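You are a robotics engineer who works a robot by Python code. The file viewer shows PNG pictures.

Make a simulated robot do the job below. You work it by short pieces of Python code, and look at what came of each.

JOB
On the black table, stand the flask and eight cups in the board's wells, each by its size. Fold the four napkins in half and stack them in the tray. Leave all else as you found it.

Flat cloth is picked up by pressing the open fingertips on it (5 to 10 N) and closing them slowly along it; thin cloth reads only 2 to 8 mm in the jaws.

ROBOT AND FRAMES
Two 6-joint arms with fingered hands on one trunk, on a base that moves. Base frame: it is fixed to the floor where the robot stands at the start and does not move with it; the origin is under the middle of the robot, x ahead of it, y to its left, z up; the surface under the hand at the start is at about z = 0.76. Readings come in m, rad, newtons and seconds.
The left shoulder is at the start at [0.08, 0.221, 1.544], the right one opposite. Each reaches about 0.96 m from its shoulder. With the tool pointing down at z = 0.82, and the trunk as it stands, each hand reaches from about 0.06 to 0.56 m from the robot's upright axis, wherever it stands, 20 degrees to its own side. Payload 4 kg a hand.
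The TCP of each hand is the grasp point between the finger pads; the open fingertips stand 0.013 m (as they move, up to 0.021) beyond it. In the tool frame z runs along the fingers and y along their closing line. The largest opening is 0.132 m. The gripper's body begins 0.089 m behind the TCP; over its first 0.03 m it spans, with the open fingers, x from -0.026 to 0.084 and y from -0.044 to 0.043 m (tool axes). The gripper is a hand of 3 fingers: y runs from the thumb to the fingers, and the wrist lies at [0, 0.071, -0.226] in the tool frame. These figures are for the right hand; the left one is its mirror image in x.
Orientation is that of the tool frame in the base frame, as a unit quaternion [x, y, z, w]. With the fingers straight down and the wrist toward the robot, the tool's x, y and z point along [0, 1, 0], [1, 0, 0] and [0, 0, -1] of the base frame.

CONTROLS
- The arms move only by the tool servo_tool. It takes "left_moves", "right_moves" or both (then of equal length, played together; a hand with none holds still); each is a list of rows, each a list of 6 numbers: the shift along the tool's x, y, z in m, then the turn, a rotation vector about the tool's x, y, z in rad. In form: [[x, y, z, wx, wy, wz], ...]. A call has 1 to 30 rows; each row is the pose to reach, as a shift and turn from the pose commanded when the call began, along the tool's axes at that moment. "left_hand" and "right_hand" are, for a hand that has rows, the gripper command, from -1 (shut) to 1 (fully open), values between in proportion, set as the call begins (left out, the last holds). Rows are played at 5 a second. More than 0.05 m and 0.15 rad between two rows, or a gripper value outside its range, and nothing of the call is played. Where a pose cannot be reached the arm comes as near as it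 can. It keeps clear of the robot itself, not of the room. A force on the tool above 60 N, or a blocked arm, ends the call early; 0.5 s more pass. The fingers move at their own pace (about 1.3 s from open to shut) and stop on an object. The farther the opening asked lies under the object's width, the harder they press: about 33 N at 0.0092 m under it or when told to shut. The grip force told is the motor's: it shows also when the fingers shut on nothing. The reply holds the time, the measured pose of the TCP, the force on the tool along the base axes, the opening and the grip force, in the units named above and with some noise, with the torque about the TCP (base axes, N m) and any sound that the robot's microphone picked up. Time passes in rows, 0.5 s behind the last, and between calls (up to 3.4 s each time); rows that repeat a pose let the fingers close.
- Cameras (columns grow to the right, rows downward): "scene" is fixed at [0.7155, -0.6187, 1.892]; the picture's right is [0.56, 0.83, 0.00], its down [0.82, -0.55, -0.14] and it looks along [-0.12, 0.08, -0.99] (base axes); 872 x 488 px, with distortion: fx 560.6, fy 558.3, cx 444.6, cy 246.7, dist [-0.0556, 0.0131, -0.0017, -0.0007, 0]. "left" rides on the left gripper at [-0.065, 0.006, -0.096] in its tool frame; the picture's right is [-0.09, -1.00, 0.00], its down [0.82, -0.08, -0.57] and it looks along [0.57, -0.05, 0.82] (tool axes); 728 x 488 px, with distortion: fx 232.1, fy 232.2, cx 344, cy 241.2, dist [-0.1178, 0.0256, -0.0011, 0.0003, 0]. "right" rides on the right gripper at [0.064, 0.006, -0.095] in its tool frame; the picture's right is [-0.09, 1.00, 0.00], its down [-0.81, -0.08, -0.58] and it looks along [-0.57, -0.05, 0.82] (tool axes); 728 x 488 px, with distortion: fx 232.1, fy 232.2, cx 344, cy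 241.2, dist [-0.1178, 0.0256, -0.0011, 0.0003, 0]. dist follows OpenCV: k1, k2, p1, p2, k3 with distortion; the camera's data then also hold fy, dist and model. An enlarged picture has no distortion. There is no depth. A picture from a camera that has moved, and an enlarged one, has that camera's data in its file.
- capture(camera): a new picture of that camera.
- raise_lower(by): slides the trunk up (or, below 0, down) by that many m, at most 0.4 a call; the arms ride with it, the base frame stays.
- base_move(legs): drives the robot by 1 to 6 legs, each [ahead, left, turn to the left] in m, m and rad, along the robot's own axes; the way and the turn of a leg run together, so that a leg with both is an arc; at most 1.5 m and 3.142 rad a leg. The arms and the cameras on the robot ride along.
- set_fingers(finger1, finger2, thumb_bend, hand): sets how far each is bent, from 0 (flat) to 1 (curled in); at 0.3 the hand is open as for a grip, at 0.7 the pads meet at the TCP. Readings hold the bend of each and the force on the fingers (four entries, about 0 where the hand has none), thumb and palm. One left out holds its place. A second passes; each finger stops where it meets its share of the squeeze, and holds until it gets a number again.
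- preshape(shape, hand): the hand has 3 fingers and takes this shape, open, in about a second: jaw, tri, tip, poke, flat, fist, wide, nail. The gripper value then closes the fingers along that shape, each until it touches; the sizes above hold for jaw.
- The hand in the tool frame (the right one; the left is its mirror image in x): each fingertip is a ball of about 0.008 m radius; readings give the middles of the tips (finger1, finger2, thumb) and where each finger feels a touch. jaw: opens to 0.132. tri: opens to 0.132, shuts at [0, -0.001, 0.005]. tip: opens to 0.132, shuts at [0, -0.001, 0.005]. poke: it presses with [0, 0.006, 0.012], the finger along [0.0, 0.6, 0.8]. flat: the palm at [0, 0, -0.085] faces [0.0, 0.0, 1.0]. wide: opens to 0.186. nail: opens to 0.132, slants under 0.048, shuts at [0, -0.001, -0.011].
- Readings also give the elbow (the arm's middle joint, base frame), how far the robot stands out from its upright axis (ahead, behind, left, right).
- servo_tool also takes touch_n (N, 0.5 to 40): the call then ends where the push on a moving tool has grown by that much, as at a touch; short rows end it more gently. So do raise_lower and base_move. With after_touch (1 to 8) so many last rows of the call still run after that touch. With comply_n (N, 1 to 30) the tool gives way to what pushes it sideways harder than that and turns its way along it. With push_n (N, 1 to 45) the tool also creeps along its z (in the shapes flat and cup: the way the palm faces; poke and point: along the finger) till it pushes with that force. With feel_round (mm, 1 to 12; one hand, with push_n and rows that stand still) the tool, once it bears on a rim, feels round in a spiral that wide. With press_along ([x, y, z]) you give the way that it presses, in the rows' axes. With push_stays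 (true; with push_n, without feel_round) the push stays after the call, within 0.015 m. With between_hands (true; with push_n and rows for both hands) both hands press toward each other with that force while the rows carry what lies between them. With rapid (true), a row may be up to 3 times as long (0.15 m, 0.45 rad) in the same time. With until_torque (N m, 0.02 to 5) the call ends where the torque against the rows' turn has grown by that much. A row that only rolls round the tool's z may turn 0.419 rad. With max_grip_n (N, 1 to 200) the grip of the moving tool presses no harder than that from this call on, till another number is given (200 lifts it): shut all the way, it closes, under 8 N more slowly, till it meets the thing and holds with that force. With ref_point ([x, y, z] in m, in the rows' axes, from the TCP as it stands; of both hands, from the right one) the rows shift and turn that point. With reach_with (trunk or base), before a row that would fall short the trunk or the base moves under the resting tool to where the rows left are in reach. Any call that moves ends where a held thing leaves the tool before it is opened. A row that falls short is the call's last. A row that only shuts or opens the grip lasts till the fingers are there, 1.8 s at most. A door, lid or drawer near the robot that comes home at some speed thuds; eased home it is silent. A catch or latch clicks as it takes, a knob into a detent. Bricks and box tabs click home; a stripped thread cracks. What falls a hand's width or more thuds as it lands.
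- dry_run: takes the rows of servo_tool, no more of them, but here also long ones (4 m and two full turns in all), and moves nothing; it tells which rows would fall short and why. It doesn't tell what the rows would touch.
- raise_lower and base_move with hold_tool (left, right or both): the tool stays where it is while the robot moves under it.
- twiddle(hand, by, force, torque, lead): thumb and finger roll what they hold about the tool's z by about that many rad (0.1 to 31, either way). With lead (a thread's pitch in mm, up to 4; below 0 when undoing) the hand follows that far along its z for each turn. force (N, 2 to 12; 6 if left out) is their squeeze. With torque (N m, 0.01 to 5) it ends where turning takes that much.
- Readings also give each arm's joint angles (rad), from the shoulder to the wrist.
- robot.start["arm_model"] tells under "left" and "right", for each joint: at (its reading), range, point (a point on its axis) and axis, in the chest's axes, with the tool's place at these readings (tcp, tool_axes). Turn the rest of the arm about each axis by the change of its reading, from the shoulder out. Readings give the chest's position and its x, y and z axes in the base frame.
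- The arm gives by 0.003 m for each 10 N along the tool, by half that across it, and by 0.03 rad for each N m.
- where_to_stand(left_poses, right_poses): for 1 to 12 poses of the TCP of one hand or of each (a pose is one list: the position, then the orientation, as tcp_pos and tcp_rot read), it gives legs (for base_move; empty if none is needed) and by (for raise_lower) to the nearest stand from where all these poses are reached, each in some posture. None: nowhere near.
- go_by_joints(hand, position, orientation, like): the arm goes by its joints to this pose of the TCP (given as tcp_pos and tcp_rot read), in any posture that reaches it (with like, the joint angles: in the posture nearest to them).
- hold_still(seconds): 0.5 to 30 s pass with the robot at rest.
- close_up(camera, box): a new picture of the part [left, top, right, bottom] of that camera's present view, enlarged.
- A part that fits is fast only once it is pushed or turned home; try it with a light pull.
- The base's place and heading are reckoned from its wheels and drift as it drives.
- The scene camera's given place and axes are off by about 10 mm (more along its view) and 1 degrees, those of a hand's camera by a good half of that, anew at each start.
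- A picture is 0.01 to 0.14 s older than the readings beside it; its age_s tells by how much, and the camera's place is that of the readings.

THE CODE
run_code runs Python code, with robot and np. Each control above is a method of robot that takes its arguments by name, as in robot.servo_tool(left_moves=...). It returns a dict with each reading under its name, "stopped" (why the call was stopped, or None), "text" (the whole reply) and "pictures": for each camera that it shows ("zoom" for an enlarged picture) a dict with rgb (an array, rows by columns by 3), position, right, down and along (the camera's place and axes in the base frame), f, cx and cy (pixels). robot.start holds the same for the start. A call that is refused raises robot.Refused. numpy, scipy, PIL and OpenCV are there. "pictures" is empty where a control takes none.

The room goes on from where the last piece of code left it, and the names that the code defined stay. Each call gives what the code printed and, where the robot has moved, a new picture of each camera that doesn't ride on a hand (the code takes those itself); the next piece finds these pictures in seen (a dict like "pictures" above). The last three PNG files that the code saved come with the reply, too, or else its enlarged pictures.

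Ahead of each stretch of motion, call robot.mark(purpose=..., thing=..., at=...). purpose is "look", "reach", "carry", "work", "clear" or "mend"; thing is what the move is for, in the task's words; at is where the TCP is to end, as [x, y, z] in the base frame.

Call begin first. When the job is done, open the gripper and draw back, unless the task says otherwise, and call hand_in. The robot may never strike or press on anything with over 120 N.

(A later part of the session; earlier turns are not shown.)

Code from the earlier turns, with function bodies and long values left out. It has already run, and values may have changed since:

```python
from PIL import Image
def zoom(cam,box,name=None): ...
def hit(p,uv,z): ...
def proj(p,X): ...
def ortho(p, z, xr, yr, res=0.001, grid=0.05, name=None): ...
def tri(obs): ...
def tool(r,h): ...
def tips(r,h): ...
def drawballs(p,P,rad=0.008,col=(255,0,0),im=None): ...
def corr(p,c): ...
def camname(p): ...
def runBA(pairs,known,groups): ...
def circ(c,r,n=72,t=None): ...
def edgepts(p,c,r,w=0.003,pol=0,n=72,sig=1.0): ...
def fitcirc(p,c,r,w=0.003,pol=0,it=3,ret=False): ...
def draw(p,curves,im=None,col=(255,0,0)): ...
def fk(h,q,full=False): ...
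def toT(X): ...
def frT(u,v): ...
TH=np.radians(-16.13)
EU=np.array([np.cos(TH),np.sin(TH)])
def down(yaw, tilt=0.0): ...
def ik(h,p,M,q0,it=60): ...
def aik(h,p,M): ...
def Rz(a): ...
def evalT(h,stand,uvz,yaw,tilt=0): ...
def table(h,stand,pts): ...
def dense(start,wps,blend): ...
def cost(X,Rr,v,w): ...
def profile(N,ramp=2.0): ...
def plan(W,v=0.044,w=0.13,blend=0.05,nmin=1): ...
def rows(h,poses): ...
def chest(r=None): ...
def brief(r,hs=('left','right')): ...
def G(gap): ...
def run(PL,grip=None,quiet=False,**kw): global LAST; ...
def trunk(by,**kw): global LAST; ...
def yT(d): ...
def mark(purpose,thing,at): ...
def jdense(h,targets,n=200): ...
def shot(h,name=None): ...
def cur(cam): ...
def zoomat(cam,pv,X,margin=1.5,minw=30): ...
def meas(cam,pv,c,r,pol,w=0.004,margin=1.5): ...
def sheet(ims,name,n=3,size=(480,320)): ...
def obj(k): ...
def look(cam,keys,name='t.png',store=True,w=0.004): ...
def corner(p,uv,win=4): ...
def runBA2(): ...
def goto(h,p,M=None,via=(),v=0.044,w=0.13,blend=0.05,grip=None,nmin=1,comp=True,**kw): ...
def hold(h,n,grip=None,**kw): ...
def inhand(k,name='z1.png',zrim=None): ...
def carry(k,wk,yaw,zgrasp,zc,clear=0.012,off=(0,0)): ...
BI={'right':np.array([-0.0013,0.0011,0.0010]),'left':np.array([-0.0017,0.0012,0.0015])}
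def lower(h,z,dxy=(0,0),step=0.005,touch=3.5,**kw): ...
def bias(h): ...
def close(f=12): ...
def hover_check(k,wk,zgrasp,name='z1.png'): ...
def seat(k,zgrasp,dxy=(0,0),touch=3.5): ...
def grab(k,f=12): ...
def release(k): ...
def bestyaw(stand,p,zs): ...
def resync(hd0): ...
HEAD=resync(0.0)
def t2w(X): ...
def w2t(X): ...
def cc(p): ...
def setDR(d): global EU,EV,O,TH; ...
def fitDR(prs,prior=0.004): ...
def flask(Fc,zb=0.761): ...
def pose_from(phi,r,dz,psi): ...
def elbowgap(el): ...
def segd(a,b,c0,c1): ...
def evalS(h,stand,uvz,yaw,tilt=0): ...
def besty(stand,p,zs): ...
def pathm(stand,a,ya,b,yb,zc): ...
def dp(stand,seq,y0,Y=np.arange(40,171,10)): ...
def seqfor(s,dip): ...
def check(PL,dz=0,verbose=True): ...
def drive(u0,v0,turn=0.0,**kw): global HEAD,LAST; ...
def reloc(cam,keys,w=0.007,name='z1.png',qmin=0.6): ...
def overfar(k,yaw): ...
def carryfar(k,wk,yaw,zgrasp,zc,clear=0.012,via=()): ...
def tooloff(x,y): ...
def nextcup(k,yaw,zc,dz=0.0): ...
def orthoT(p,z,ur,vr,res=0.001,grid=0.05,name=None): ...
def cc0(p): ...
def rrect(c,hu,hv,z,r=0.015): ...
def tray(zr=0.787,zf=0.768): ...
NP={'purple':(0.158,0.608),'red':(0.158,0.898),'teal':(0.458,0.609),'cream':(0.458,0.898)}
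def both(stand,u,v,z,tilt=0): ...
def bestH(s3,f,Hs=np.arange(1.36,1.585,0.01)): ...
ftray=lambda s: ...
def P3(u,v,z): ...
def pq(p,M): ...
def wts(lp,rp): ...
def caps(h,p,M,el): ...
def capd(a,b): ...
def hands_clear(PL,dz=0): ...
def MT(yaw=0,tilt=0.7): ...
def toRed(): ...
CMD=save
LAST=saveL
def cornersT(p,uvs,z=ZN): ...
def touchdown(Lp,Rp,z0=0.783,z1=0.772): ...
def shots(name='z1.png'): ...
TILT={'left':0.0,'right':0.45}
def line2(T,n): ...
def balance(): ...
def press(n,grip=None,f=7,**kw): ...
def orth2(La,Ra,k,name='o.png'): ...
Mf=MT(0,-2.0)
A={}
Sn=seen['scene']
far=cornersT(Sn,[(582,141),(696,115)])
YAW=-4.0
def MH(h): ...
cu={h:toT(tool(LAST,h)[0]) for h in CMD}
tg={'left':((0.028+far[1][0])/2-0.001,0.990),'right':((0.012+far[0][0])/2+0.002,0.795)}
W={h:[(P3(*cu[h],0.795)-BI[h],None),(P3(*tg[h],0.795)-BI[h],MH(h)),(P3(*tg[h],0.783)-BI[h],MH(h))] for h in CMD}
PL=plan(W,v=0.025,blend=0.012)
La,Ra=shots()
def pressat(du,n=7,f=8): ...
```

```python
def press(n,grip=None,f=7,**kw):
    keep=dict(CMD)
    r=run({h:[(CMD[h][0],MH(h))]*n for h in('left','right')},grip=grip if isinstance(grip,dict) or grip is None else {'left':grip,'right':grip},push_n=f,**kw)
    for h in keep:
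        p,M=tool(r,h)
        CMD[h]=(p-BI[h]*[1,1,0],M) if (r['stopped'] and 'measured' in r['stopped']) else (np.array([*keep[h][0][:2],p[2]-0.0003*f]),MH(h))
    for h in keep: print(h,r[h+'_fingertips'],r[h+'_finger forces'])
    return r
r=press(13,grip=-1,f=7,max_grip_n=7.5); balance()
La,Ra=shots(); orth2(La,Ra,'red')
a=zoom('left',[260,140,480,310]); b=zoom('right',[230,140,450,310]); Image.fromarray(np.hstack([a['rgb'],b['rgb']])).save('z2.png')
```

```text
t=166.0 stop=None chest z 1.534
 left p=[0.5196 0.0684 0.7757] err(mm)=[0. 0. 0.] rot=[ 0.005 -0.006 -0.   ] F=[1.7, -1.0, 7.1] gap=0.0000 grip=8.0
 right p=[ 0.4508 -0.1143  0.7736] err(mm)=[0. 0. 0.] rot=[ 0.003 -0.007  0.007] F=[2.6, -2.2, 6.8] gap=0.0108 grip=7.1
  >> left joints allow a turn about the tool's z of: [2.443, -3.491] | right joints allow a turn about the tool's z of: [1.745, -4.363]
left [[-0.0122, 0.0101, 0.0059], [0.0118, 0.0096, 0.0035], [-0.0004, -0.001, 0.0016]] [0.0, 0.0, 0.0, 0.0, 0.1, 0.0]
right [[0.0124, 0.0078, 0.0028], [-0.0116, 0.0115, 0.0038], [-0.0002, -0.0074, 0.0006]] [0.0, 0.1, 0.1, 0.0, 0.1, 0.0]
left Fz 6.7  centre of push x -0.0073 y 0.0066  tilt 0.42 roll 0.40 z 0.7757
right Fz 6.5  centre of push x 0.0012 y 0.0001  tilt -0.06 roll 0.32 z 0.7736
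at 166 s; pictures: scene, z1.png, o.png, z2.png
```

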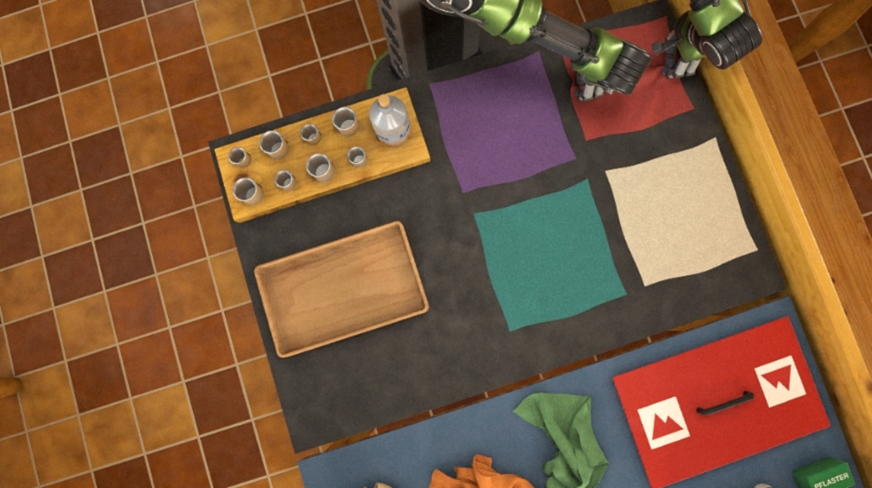

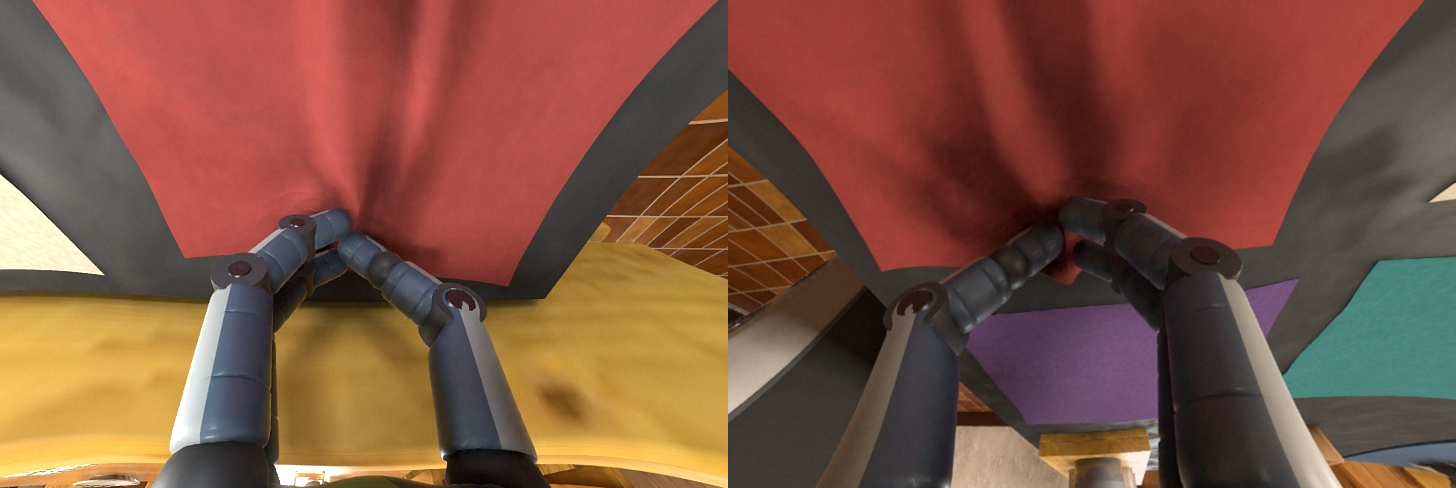

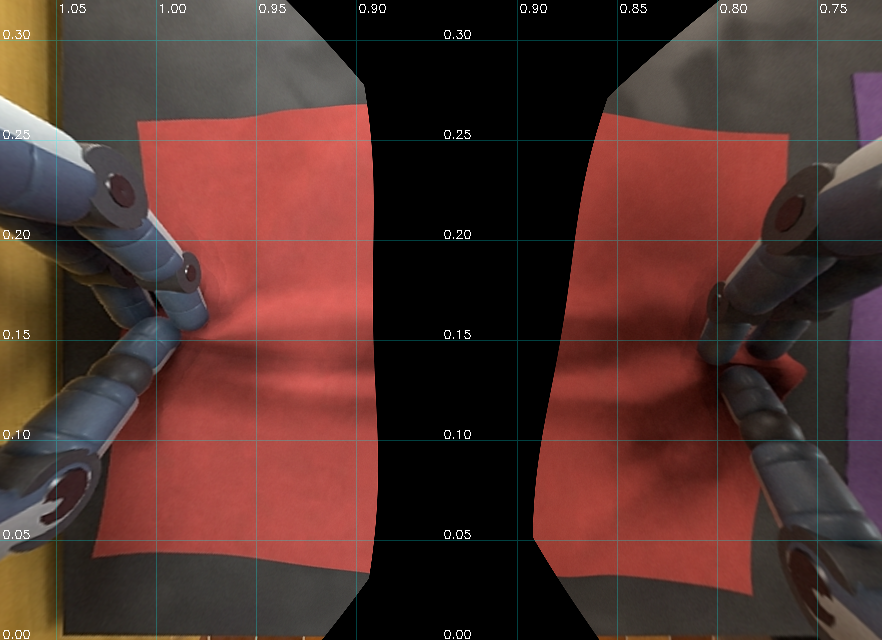

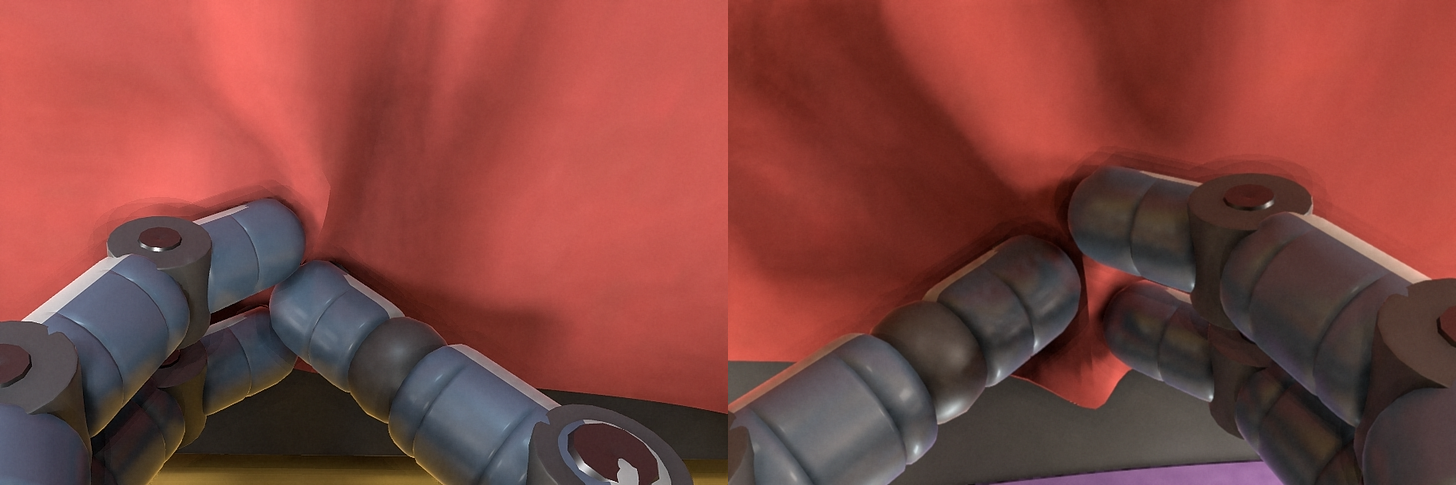

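```python
r=press(3,grip=-1,f=6,max_grip_n=25)
cu={h:toT(CMD[h][0]+BI[h]) for h in CMD}
run(line2({h:P3(*cu[h],0.797) for h in CMD},4))
print(LAST['left_fingertips'],LAST['right_fingertips'])
La,Ra=shots(); orth2(La,Ra,'red')
```

```text
t=166.9 stop=None chest z 1.534
 left p=[0.5191 0.0683 0.7754] err(mm)=[0. 0. 0.] rot=[ 0.004 -0.004 -0.   ] F=[1.3, -2.0, 6.5] gap=0.0000 grip=24.8
 right p=[ 0.4502 -0.1133  0.7731] err(mm)=[0. 0. 0.] rot=[ 0.006 -0.007  0.007] F=[1.3, 1.1, 4.6] gap=0.0086 grip=25.1
  >> left joints allow a turn about the tool's z of: [2.443, -3.491] | right joints allow a turn about the tool's z of: [1.745, -4.363]
left [[-0.0118, 0.0071, 0.0042], [0.0125, 0.0076, 0.0021], [0.0007, 0.0015, 0.0008]] [0.1, 0.0, 0.0, 0.1, 0.0, 0.1]
right [[0.0121, 0.0071, 0.003], [-0.0127, 0.008, 0.0032], [0.0001, -0.0074, 0.0011]] [0.1, 0.1, 0.0, 0.1, 0.1, 0.0]
t=168.2 stop=None chest z 1.534
 left p=[0.5172 0.0673 0.7952] err(mm)=[-1.1 -1.5 -1. ] rot=[ 0.003 -0.    -0.   ] F=[-1.8, -3.7, 0.3] gap=0.0000 grip=25.4
 right p=[ 0.4492 -0.1141  0.7966] err(mm)=[ 0.4  0.5 -0.6] rot=[ 0.008 -0.006  0.007] F=[1.0, 3.1, -0.9] gap=0.0079 grip=25.1
  >> left joints allow a turn about the tool's z of: [2.443, -3.491] | right joints allow a turn about the tool's z of: [1.745, -4.189]
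[[-0.0114, 0.0058, 0.0037], [0.0125, 0.0076, 0.0021], [0.0003, 0.0024, 0.0003]] [[0.0121, 0.0071, 0.003], [-0.0123, 0.006, 0.0033], [0.0003, -0.0064, 0.0021]]
at 168 s; pictures: scene, z1.png, o.png
```

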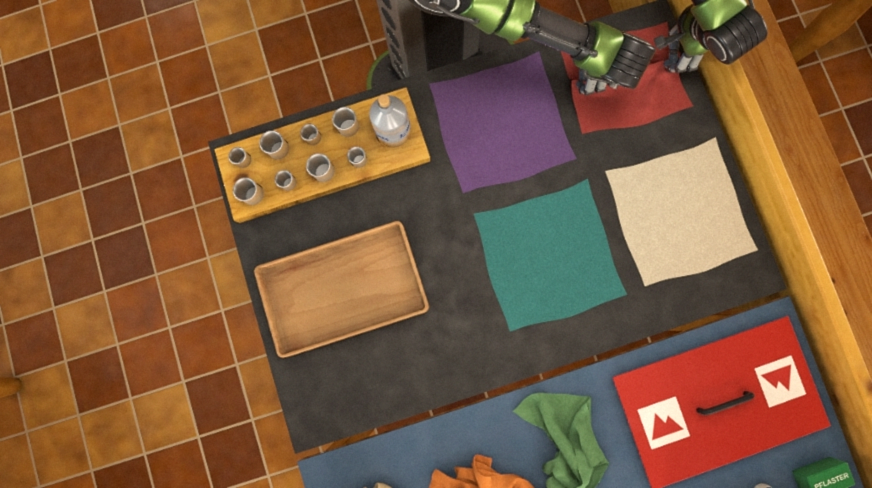

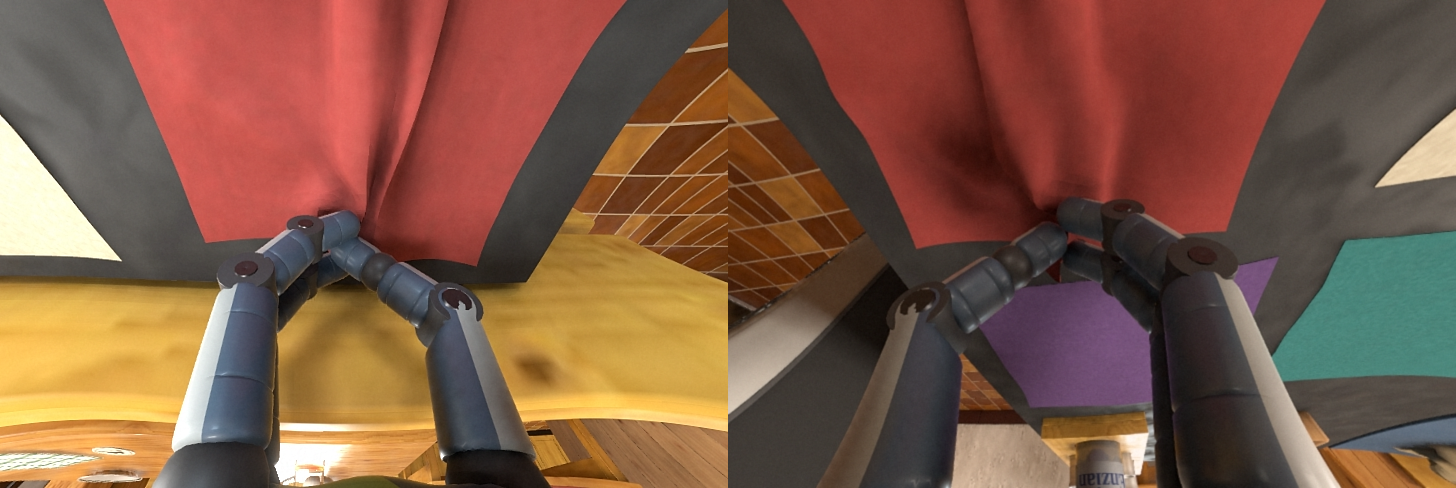

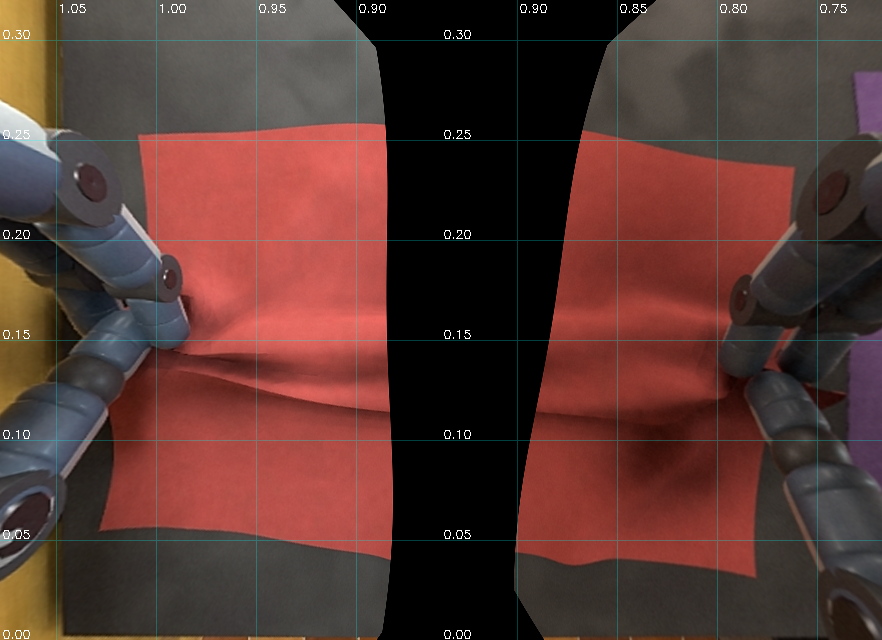

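```python
rad=np.radians
ftray=lambda s:min(both(s,0.474,0.1875,0.935,rad(30)),both(s,0.47,0.1875,0.885,rad(28)),both(s,0.42,0.1875,0.83,rad(24)),both(s,0.365,0.1875,0.795,rad(20)))
HS=0.098
for hd in (6,9,12):
  for u0 in (-0.06,-0.04):
    for v0 in (0.38,0.41,0.44):
        s3=(u0,v0,rad(hd))
        print(hd,u0,v0,'tray@1.534 %.2f'%ftray((*s3,1.534)),bestH(s3,ftray),'purple@1.534 %.2f'%both((*s3,1.534),*NP['purple'],0.775),'teal',bestH(s3,lambda s:both(s,*NP['teal'],0.775)))
```

```text
6 -0.06 0.38 tray@1.534 0.14 (0.134, 1.54) purple@1.534 0.16 teal (-0.1, 1.4)
6 -0.06 0.41 tray@1.534 0.05 (0.104, 1.52) purple@1.534 0.14 teal (-0.042, 1.42)
6 -0.06 0.44 tray@1.534 -1.00 (0.061, 1.51) purple@1.534 0.12 teal (0.031, 1.44)
6 -0.04 0.38 tray@1.534 0.13 (0.156, 1.55) purple@1.534 0.17 teal (-0.073, 1.42)
6 -0.04 0.41 tray@1.534 0.13 (0.127, 1.53) purple@1.534 0.15 teal (-0.013, 1.44)
6 -0.04 0.44 tray@1.534 0.01 (0.086, 1.52) purple@1.534 0.14 teal (0.046, 1.46)
9 -0.06 0.38 tray@1.534 0.11 (0.124, 1.53) purple@1.534 0.15 teal (0.006, 1.42)
9 -0.06 0.41 tray@1.534 -1.00 (0.073, 1.51) purple@1.534 0.13 teal (0.04, 1.43)
9 -0.06 0.44 tray@1.534 -1.00 (0.053, 1.5) purple@1.534 0.12 teal (0.076, 1.44)
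9 -0.04 0.38 tray@1.534 0.13 (0.149, 1.54) purple@1.534 0.16 teal (0.016, 1.44)
9 -0.04 0.41 tray@1.534 0.08 (0.098, 1.53) purple@1.534 0.14 teal (0.063, 1.45)
9 -0.04 0.44 tray@1.534 -1.00 (0.075, 1.51) purple@1.534 0.13 teal (0.1, 1.46)
12 -0.06 0.38 tray@1.534 0.05 (0.094, 1.52) purple@1.534 0.14 teal (0.064, 1.42)
12 -0.06 0.41 tray@1.534 -1.00 (0.066, 1.51) purple@1.534 0.12 teal (0.09, 1.43)
12 -0.06 0.44 tray@1.534 -1.00 (0.022, 1.49) purple@1.534 0.11 teal (0.079, 1.43)
12 -0.04 0.38 tray@1.534 0.13 (0.12, 1.53) purple@1.534 0.15 teal (0.08, 1.44)
12 -0.04 0.41 tray@1.534 0.02 (0.097, 1.52) purple@1.534 0.13 teal (0.111, 1.45)
12 -0.04 0.44 tray@1.534 -1.00 (0.046, 1.5) purple@1.534 0.12 teal (0.096, 1.45)
at 168 s; pictures: none, as the robot has not moved
```

```python
SA=(-0.045,0.385,rad(11.5))
def pair(u,v,z,yaw,tilt,s):
    d=np.array([-np.sin(rad(yaw)),np.cos(rad(yaw))])*s/2
    return {'left':(P3(u+d[0],v+d[1],z)-BI['left'],MT(yaw,tilt)),'right':(P3(u-d[0],v-d[1],z)-BI['right'],MT(yaw,tilt))}
def pairnow():
    l,r_=[CMD[h][0]+BI[h] for h in('left','right')]; a,b=toT(l),toT(r_); d=a-b
    tl=np.degrees(np.arcsin(CMD['left'][1][2,1]))
    return np.array([*(a+b)/2,(l[2]+r_[2])/2,np.degrees(np.arctan2(-d[0],d[1])),tl,np.linalg.norm(d)])
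def pairplan(keys,v=0.035,w=0.10,blend=0.04,nmin=1,ramp=2.0):
    K=np.array([pairnow()]+[np.array(k,float) for k in keys])
    seg=np.maximum(np.linalg.norm(np.diff(K[:,:3],axis=0),axis=1),1e-4); S=np.r_[0,np.cumsum(seg)]; s=np.linspace(0,S[-1],600)
    X=np.array([np.interp(s,S,K[:,j]) for j in range(6)]).T
    for i in range(1,len(K)-1):
        b=min(blend,seg[i-1]/2,seg[i]/2); m=np.abs(s-S[i])<b
        a=K[i]+(K[i-1]-K[i])/seg[i-1]*b; c=K[i]+(K[i+1]-K[i])/seg[i]*b; t=((s[m]-S[i]+b)/(2*b))[:,None]
        X[m]=(1-t)**2*a+2*t*(1-t)*K[i]+t*t*c
    dX=np.diff(X,axis=0); c=np.r_[0,np.cumsum(np.maximum((np.linalg.norm(dX[:,:3],axis=1)+0.1*np.abs(rad(dX[:,3])))/v,rad(np.hypot(dX[:,3],dX[:,4]))/w)+1e-9)]
    N=nmin
    while profile(N,ramp)[1]<c[-1]: N+=1
    f=profile(N,ramp)[0]*c[-1]; Y=np.array([np.interp(f,c,X[:,j]) for j in range(6)]).T
    PP_=[pair(*y) for y in Y]
    return {h:[p[h] for p in PP_] for h in('left','right')}
def predrive(stand,u,v,yaw=0):
    ax=toT(LAST['chest position']); h0=HEAD-TH
    rel=Rz(-stand[2])[:2,:2]@(np.array([u,v])-stand[:2]); p=ax+Rz(h0)[:2,:2]@rel
    return p[0],p[1],yaw+np.degrees(h0-stand[2])
c=pairnow(); print(c); sp=c[5]-0.002
pu,pv,py=predrive(SA,0.474,0.1875); print(pu,pv,py)
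PL=pairplan([(c[0],c[1],0.83,c[3],8,sp),(c[0]+0.01,c[1],0.90,c[3],26,sp),(0.25,0.72,0.93,0,30,sp),(pu,pv,0.94,py,30,sp)],v=0.033)
ok=check(PL) and hands_clear(PL); print(ok)
```

```text
[ 0.1433  0.8925  0.797  -4.5641  0.2     0.1956]
0.39016246697578505 0.4603013304190223 4.8545387008952146
left rows 22 margins [1.02 0.93 0.71 2.57 0.11 2.35] dmax 0.662 dq 0.15 elbowgap 0.071 flask 0.264
right rows 22 margins [0.94 0.88 0.61 2.27 0.12 1.7 ] dmax 0.654 dq 0.14 elbowgap 0.063 flask 0.131
hand-hand 0.022  hand-flask 0.117  zmin 0.804 vmax 0.990
True
at 168 s; pictures: scene
```

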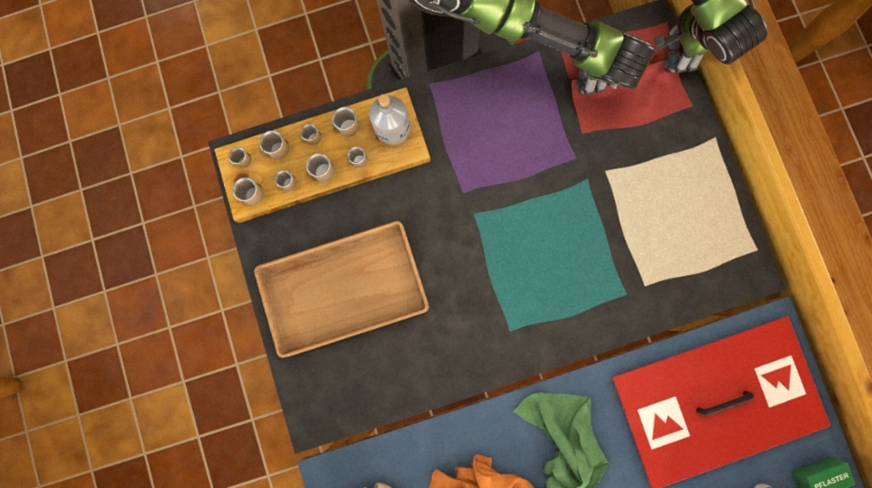

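```python
s0=c[5]; sp=s0-0.004
PL=pairplan([(c[0],c[1],0.83,c[3],8,sp),(c[0]+0.012,c[1],0.915,c[3],30,sp),(0.25,0.72,0.94,0,32,sp),(pu,pv,0.945,py,30,sp)],v=0.033,blend=0.03)
if check(PL) and hands_clear(PL):
    mark('work','red napkin',PL['right'][-1][0]); run(PL)
    La,Ra=shots(); zoom('scene',[380,100,620,300],'z2.png')
```

```text
left rows 22 margins [1.02 0.89 0.65 2.57 0.11 2.35] dmax 0.660 dq 0.16 elbowgap 0.060 flask 0.267
right rows 22 margins [0.9  0.87 0.58 2.27 0.1  1.65] dmax 0.654 dq 0.14 elbowgap 0.061 flask 0.132
hand-hand 0.020  hand-flask 0.118  zmin 0.805 vmax 0.989
t=173.9 stop=None chest z 1.534
 left p=[ 0.6198 -0.4135  0.9417] err(mm)=[ 0.8 -0.9 -2.5] rot=[ 0.004 -0.006  0.004] F=[-0.6, -0.9, -0.2] gap=0.0000 grip=24.9
 right p=[ 0.5818 -0.6014  0.944 ] err(mm)=[ 0.6 -0.4 -1.2] rot=[-0.    -0.007  0.004] F=[-0.4, -0.9, 0.5] gap=0.0033 grip=25.1
  >> left joints allow a turn about the tool's z of: [3.84, -2.094] | right joints allow a turn about the tool's z of: [3.316, -2.443]
at 176 s; pictures: scene, z1.png, z2.png
```

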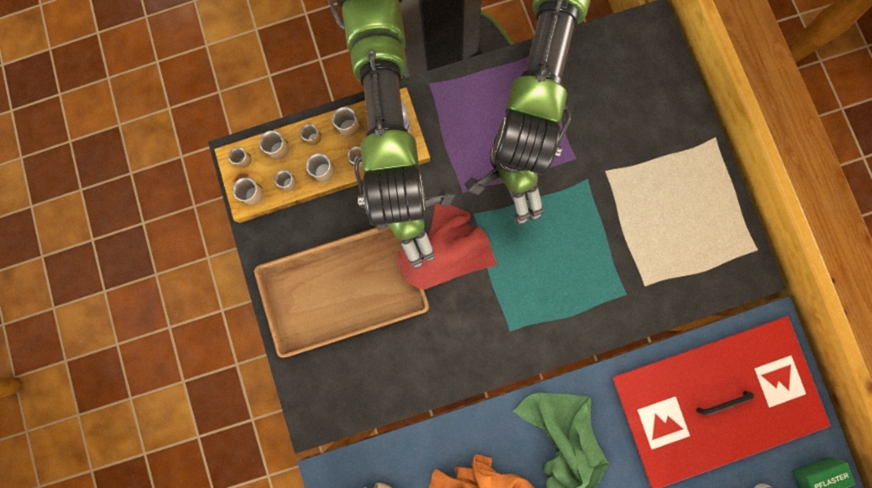

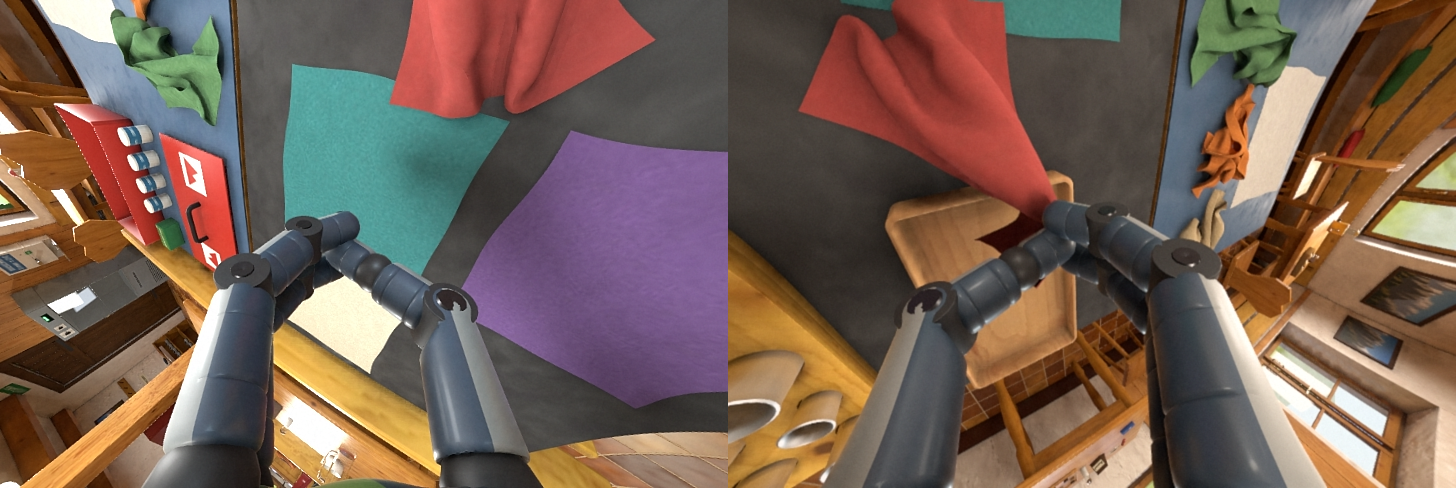

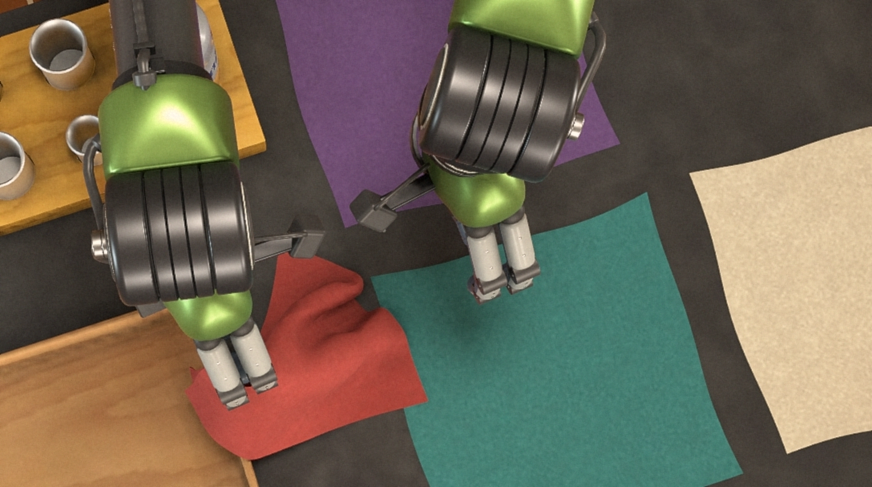

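```python
Sz=zoom('scene',[385,190,530,300],'z1.png')
a=orthoT(cc(Sz),0.765,(0.24,0.52),(0.30,0.58),res=0.0005); b=orthoT(cc(La),0.765,(0.24,0.52),(0.30,0.58),res=0.0005); c_=orthoT(cc(Ra),0.765,(0.24,0.52),(0.30,0.58),res=0.0005)
Image.fromarray(np.hstack([a,b,c_])).save('o.png')
a=zoom('left',[370,0,680,150]); b=zoom('right',[250,150,430,300]); Image.fromarray(np.hstack([a['rgb'],b['rgb']])).save('z2.png')
print(LAST['right_fingertips'],toT(tool(LAST,'right')[0]),toT(tool(LAST,'left')[0]))
```

```text
[[0.0122, 0.0008, 0.0015], [-0.0122, 0.0037, 0.0034], [-0.0007, -0.0017, -0.0011]] [0.4004 0.364 ] [0.3845 0.555 ]
at 176 s; pictures: z1.png, o.png, z2.png
```

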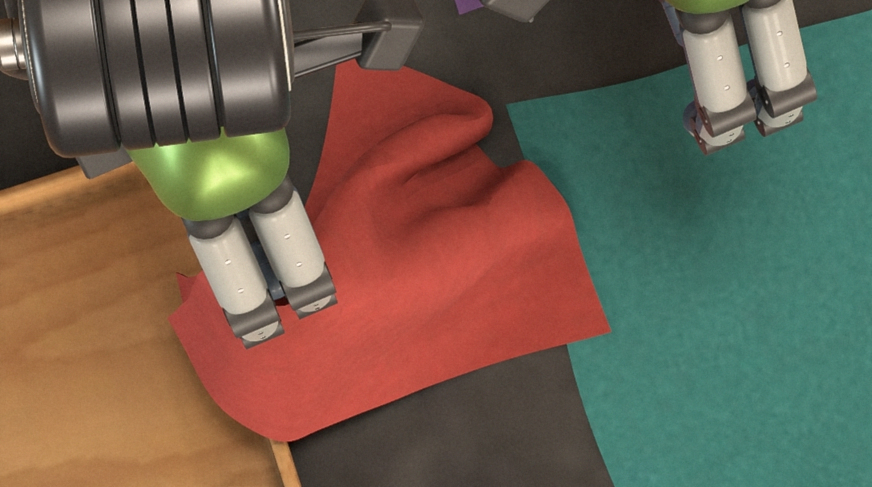

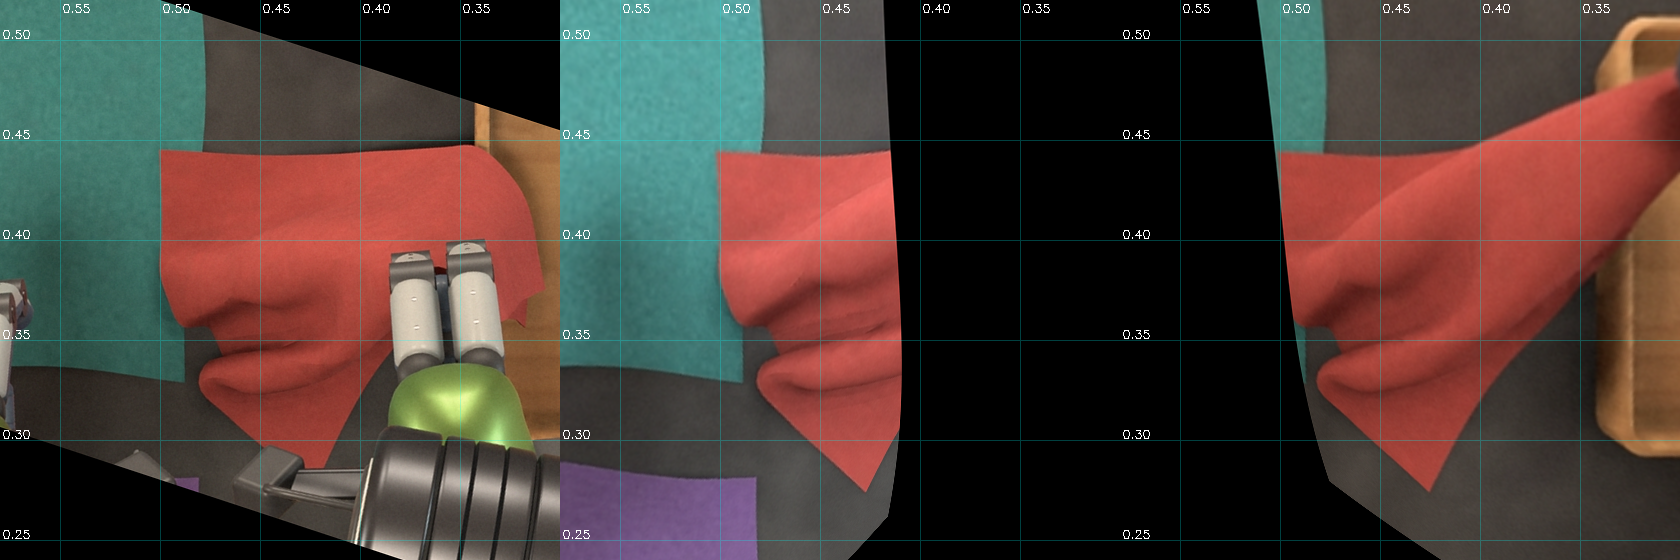

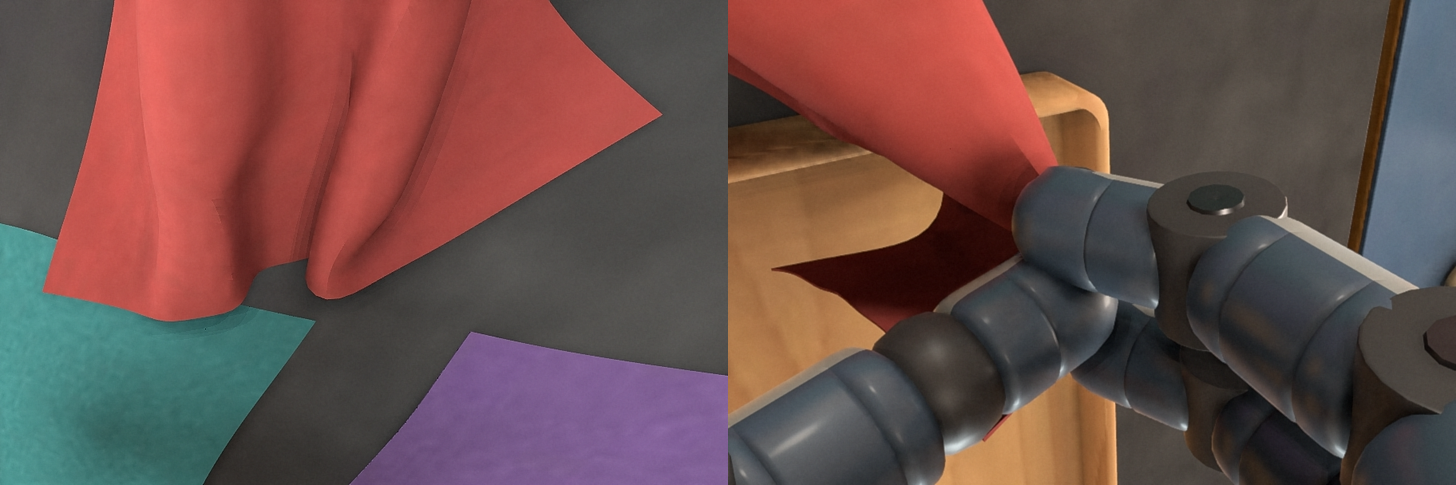

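```python
BI['left']=np.array([0.0005,-0.0005,-0.001]); BI['right']=np.array([0.0005,-0.0004,-0.0008])
mark('mend','red napkin',P3(0.385,0.28,0.845))
PL=plan({'right':[(P3(0.385,0.28,0.845)-BI['right'],MT(0,22))],'left':[(P3(0.36,0.52,0.87)-BI['left'],MT(0,20))]},v=0.025)
SA=(-0.04,0.385,rad(11))
print([evalS(h,(*SA,1.534),p,0,rad(t)) for h,p,t in (('right',[0.385,0.28,0.845],22),('left',[0.36,0.52,0.87],20),('left',[0.352,0.44,0.773],0),('left',[0.352,0.44,0.81],0))])
if check(PL) and hands_clear(PL):
    run(PL,grip={'right':-1},max_grip_n=9)
    print(LAST['right_fingertips'])
    La,Ra=shots(); Sz=zoom('scene',[365,190,530,300],'z2.png')
```

```text
[np.float64(0.25348796864254064), np.float64(0.14101439151100092), np.float64(0.08311694006704862), np.float64(0.15161782872382146)]
right rows 7 margins [1.22 1.11 0.8  2.75 0.11 2.64] dmax 0.604 dq 0.08 elbowgap 0.127 flask 0.110
left OUT OF REACH [ 0.586  -0.4398  0.871 ]
left rows 7 margins [0.99 1.42 0.38 2.67 0.33 2.35] dmax 0.717 dq 0.20 elbowgap 0.204 flask 0.232
at 176 s; pictures: none, as the robot has not moved
```

```python
PL=plan({'right':[(P3(0.385,0.28,0.845)-BI['right'],MT(0,22))]},v=0.025)
if check(PL) and hands_clear(PL):
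    run(PL,grip={'right':-1},max_grip_n=9)
    print(LAST['right_fingertips'])
    La,Ra=shots(); Sz=zoom('scene',[365,190,530,300],'z2.png')
```

```text
right rows 7 margins [1.22 1.11 0.8  2.75 0.11 2.64] dmax 0.604 dq 0.08 elbowgap 0.127 flask 0.110
hand-hand 0.025  hand-flask 0.125  zmin 0.846 vmax 0.556
t=178.5 stop=stopped in row 7 (right hand): the held thing left the tool; the commanded pose is now the measured one chest z 1.534
 right p=[ 0.547  -0.6744  0.8481] err(mm)=[0. 0. 0.] rot=[ 0.008 -0.014  0.01 ] F=[-0.3, -0.3, 0.0] gap=0.0000 grip=9.0
  >> right joints allow a turn about the tool's z of: [3.316, -2.443] | stopped in row 7 (right hand): the held thing left the tool; the commanded pose is now the measured one
[[0.012, 0.0028, 0.0035], [-0.012, 0.0034, 0.0043], [0.0, -0.003, 0.0003]]
at 178 s; pictures: scene, z1.png, z2.png
```

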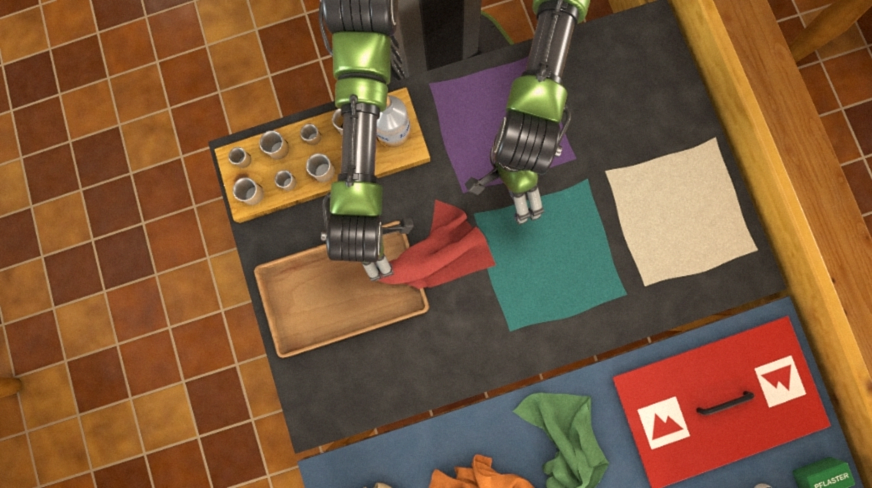

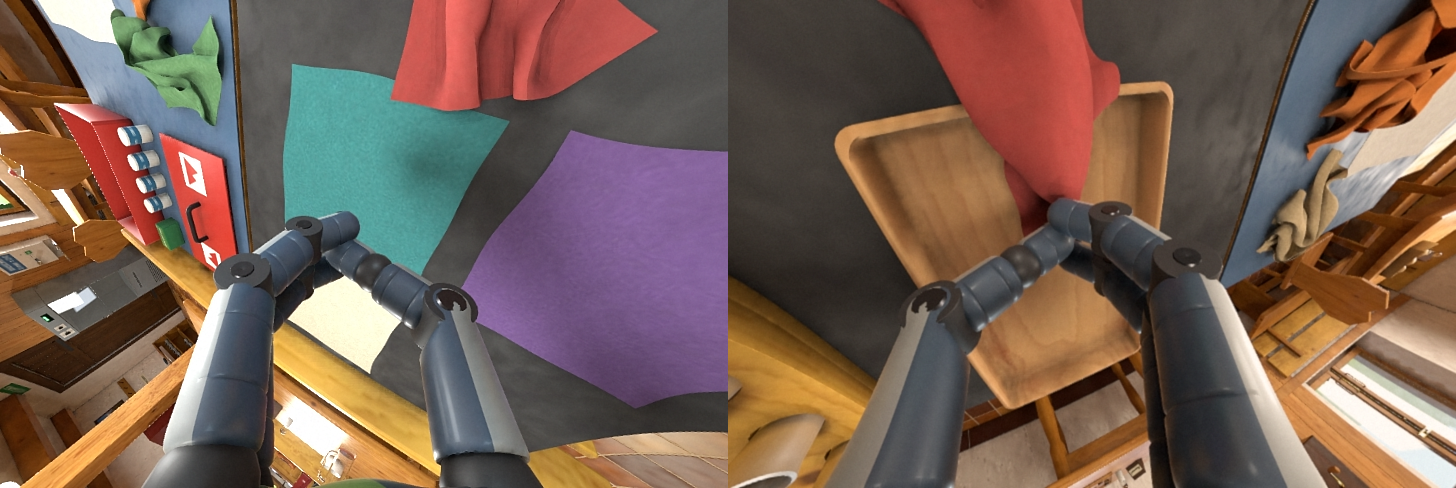

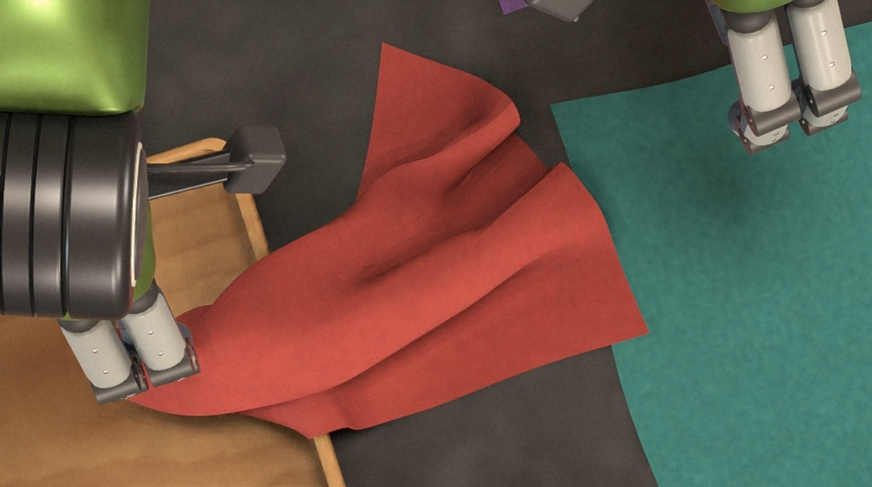

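```python
p,M=tool(LAST,'right'); CMD['right']=(p,M)
a=zoom('right',[240,110,420,290]); b=zoom('left',[370,0,680,150]); Image.fromarray(np.hstack([a['rgb'],b['rgb']])).save('z1.png')
Sz['cam']='scene'
a=orthoT(cc(Sz),0.765,(0.24,0.52),(0.22,0.56),res=0.0005); b=orthoT(cc(La),0.765,(0.24,0.52),(0.36,0.56),res=0.0005); c_=orthoT(cc(Ra),0.765,(0.24,0.52),(0.22,0.52),res=0.0005)
Image.fromarray(np.hstack([a,b,c_])).save('o.png')
```

```text
at 178 s; pictures: z1.png, o.png
```

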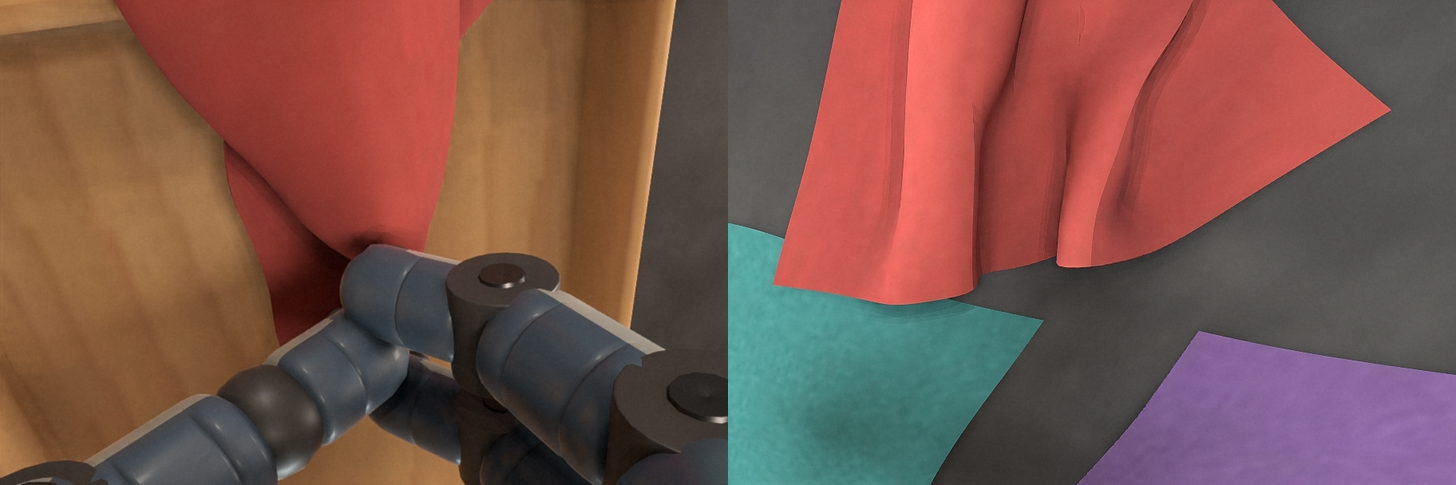

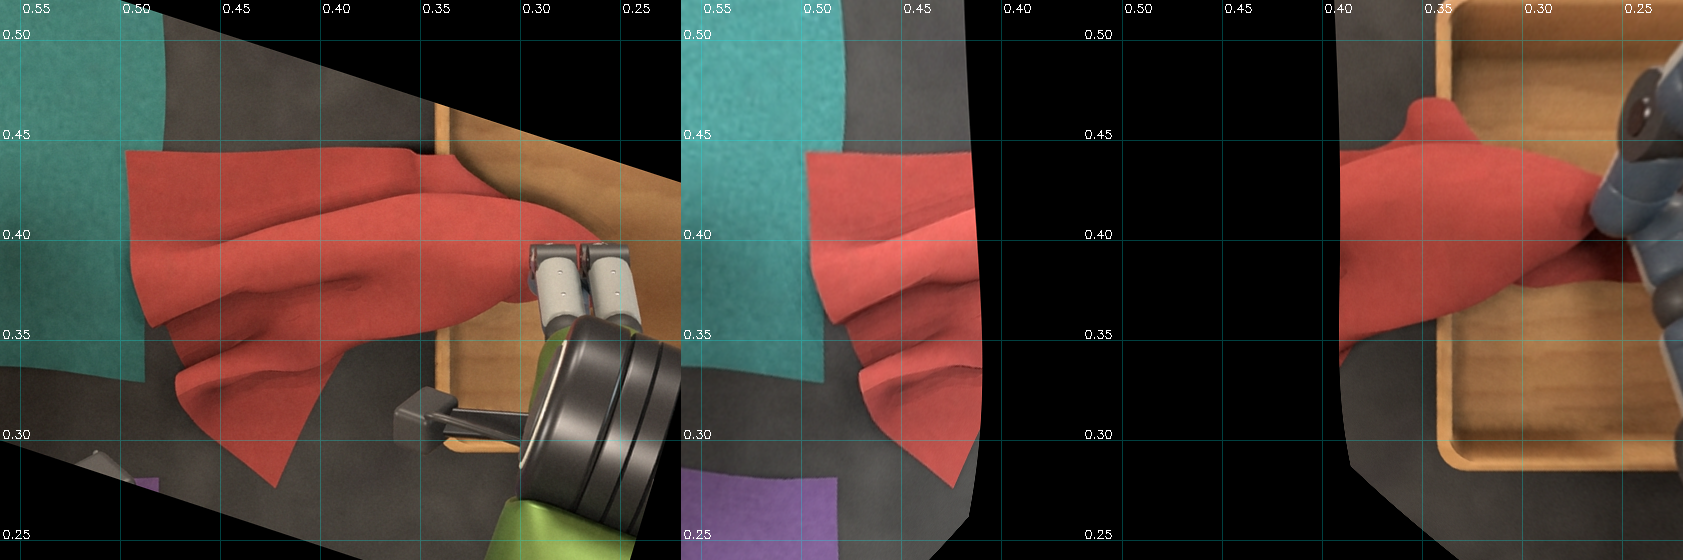

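```python
def resync(hd0):
    hd=np.arctan2(LAST['chest axes'][0][1],LAST['chest axes'][0][0])
    for h in CMD: CMD[h]=(tool(LAST,h)[0]-BI[h],tool(LAST,h)[1])
    return hd
def drive(stand,**kw):
    global LAST,HEAD
    turn=stand[2]+TH-HEAD
    if abs(turn)<0.006: turn=0.0
    d=frT(stand[0],stand[1])-np.array(LAST['chest position'][:2]); d=Rz(-HEAD-turn/2)[:2,:2]@d
    r=robot.base_move(legs=[[float(d[0]),float(d[1]),float(turn)]],**kw); LAST=r; HEAD=resync(HEAD)
    brief(r); print('axis',toT(r['chest position']),'heading',np.degrees(HEAD-TH)); return r
for h in CMD:
    p=CMD[h][0]; ax=toT(LAST['chest position']); tl=np.arcsin(CMD[h][1][2,1]); yw=np.arctan2(CMD[h][1][1,1],CMD[h][1][0,1])-TH
    print(h,[float(round(evalS(h,(ax[0]+(SA[0]-ax[0])*t,ax[1]+(SA[1]-ax[1])*t,(HEAD-TH)*(1-t)+SA[2]*t,1.534),[*toT(p),p[2]],yw,tl),2)) for t in np.linspace(0,1,6)])
```

```text
left [0.32, 0.24, 0.18, 0.14, 0.12, 0.11]
right [0.27, 0.25, 0.24, 0.24, 0.24, 0.26]
at 178 s; pictures: none, as the robot has not moved
```

```python
mark('mend','red napkin',tool(LAST,'right')[0])
drive(SA,hold_tool='both')
La,Ra=shots(); Sz=zoom('scene',[365,190,530,300],'z2.png'); print(LAST['right_fingertips'])
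```

```text
t=184.1 stop=None chest z 1.534
 left p=[ 0.6185 -0.4125  0.9418] err(mm)=[ 0.5 -0.5 -1. ] rot=[0. 0. 0.] F=[-0.7, -1.2, -0.6] gap=0.0000 grip=25.4
 right p=[ 0.5457 -0.6743  0.8479] err(mm)=[ 0.5 -0.4 -0.8] rot=[0. 0. 0.] F=[-0.6, -1.1, 0.2] gap=0.0000 grip=8.9
axis [-0.0424  0.3851] heading 11.20300535147883
[[0.012, 0.0028, 0.0035], [-0.012, 0.0034, 0.0043], [0.0, -0.003, 0.0003]]
at 184 s; pictures: scene, z1.png, z2.png
```

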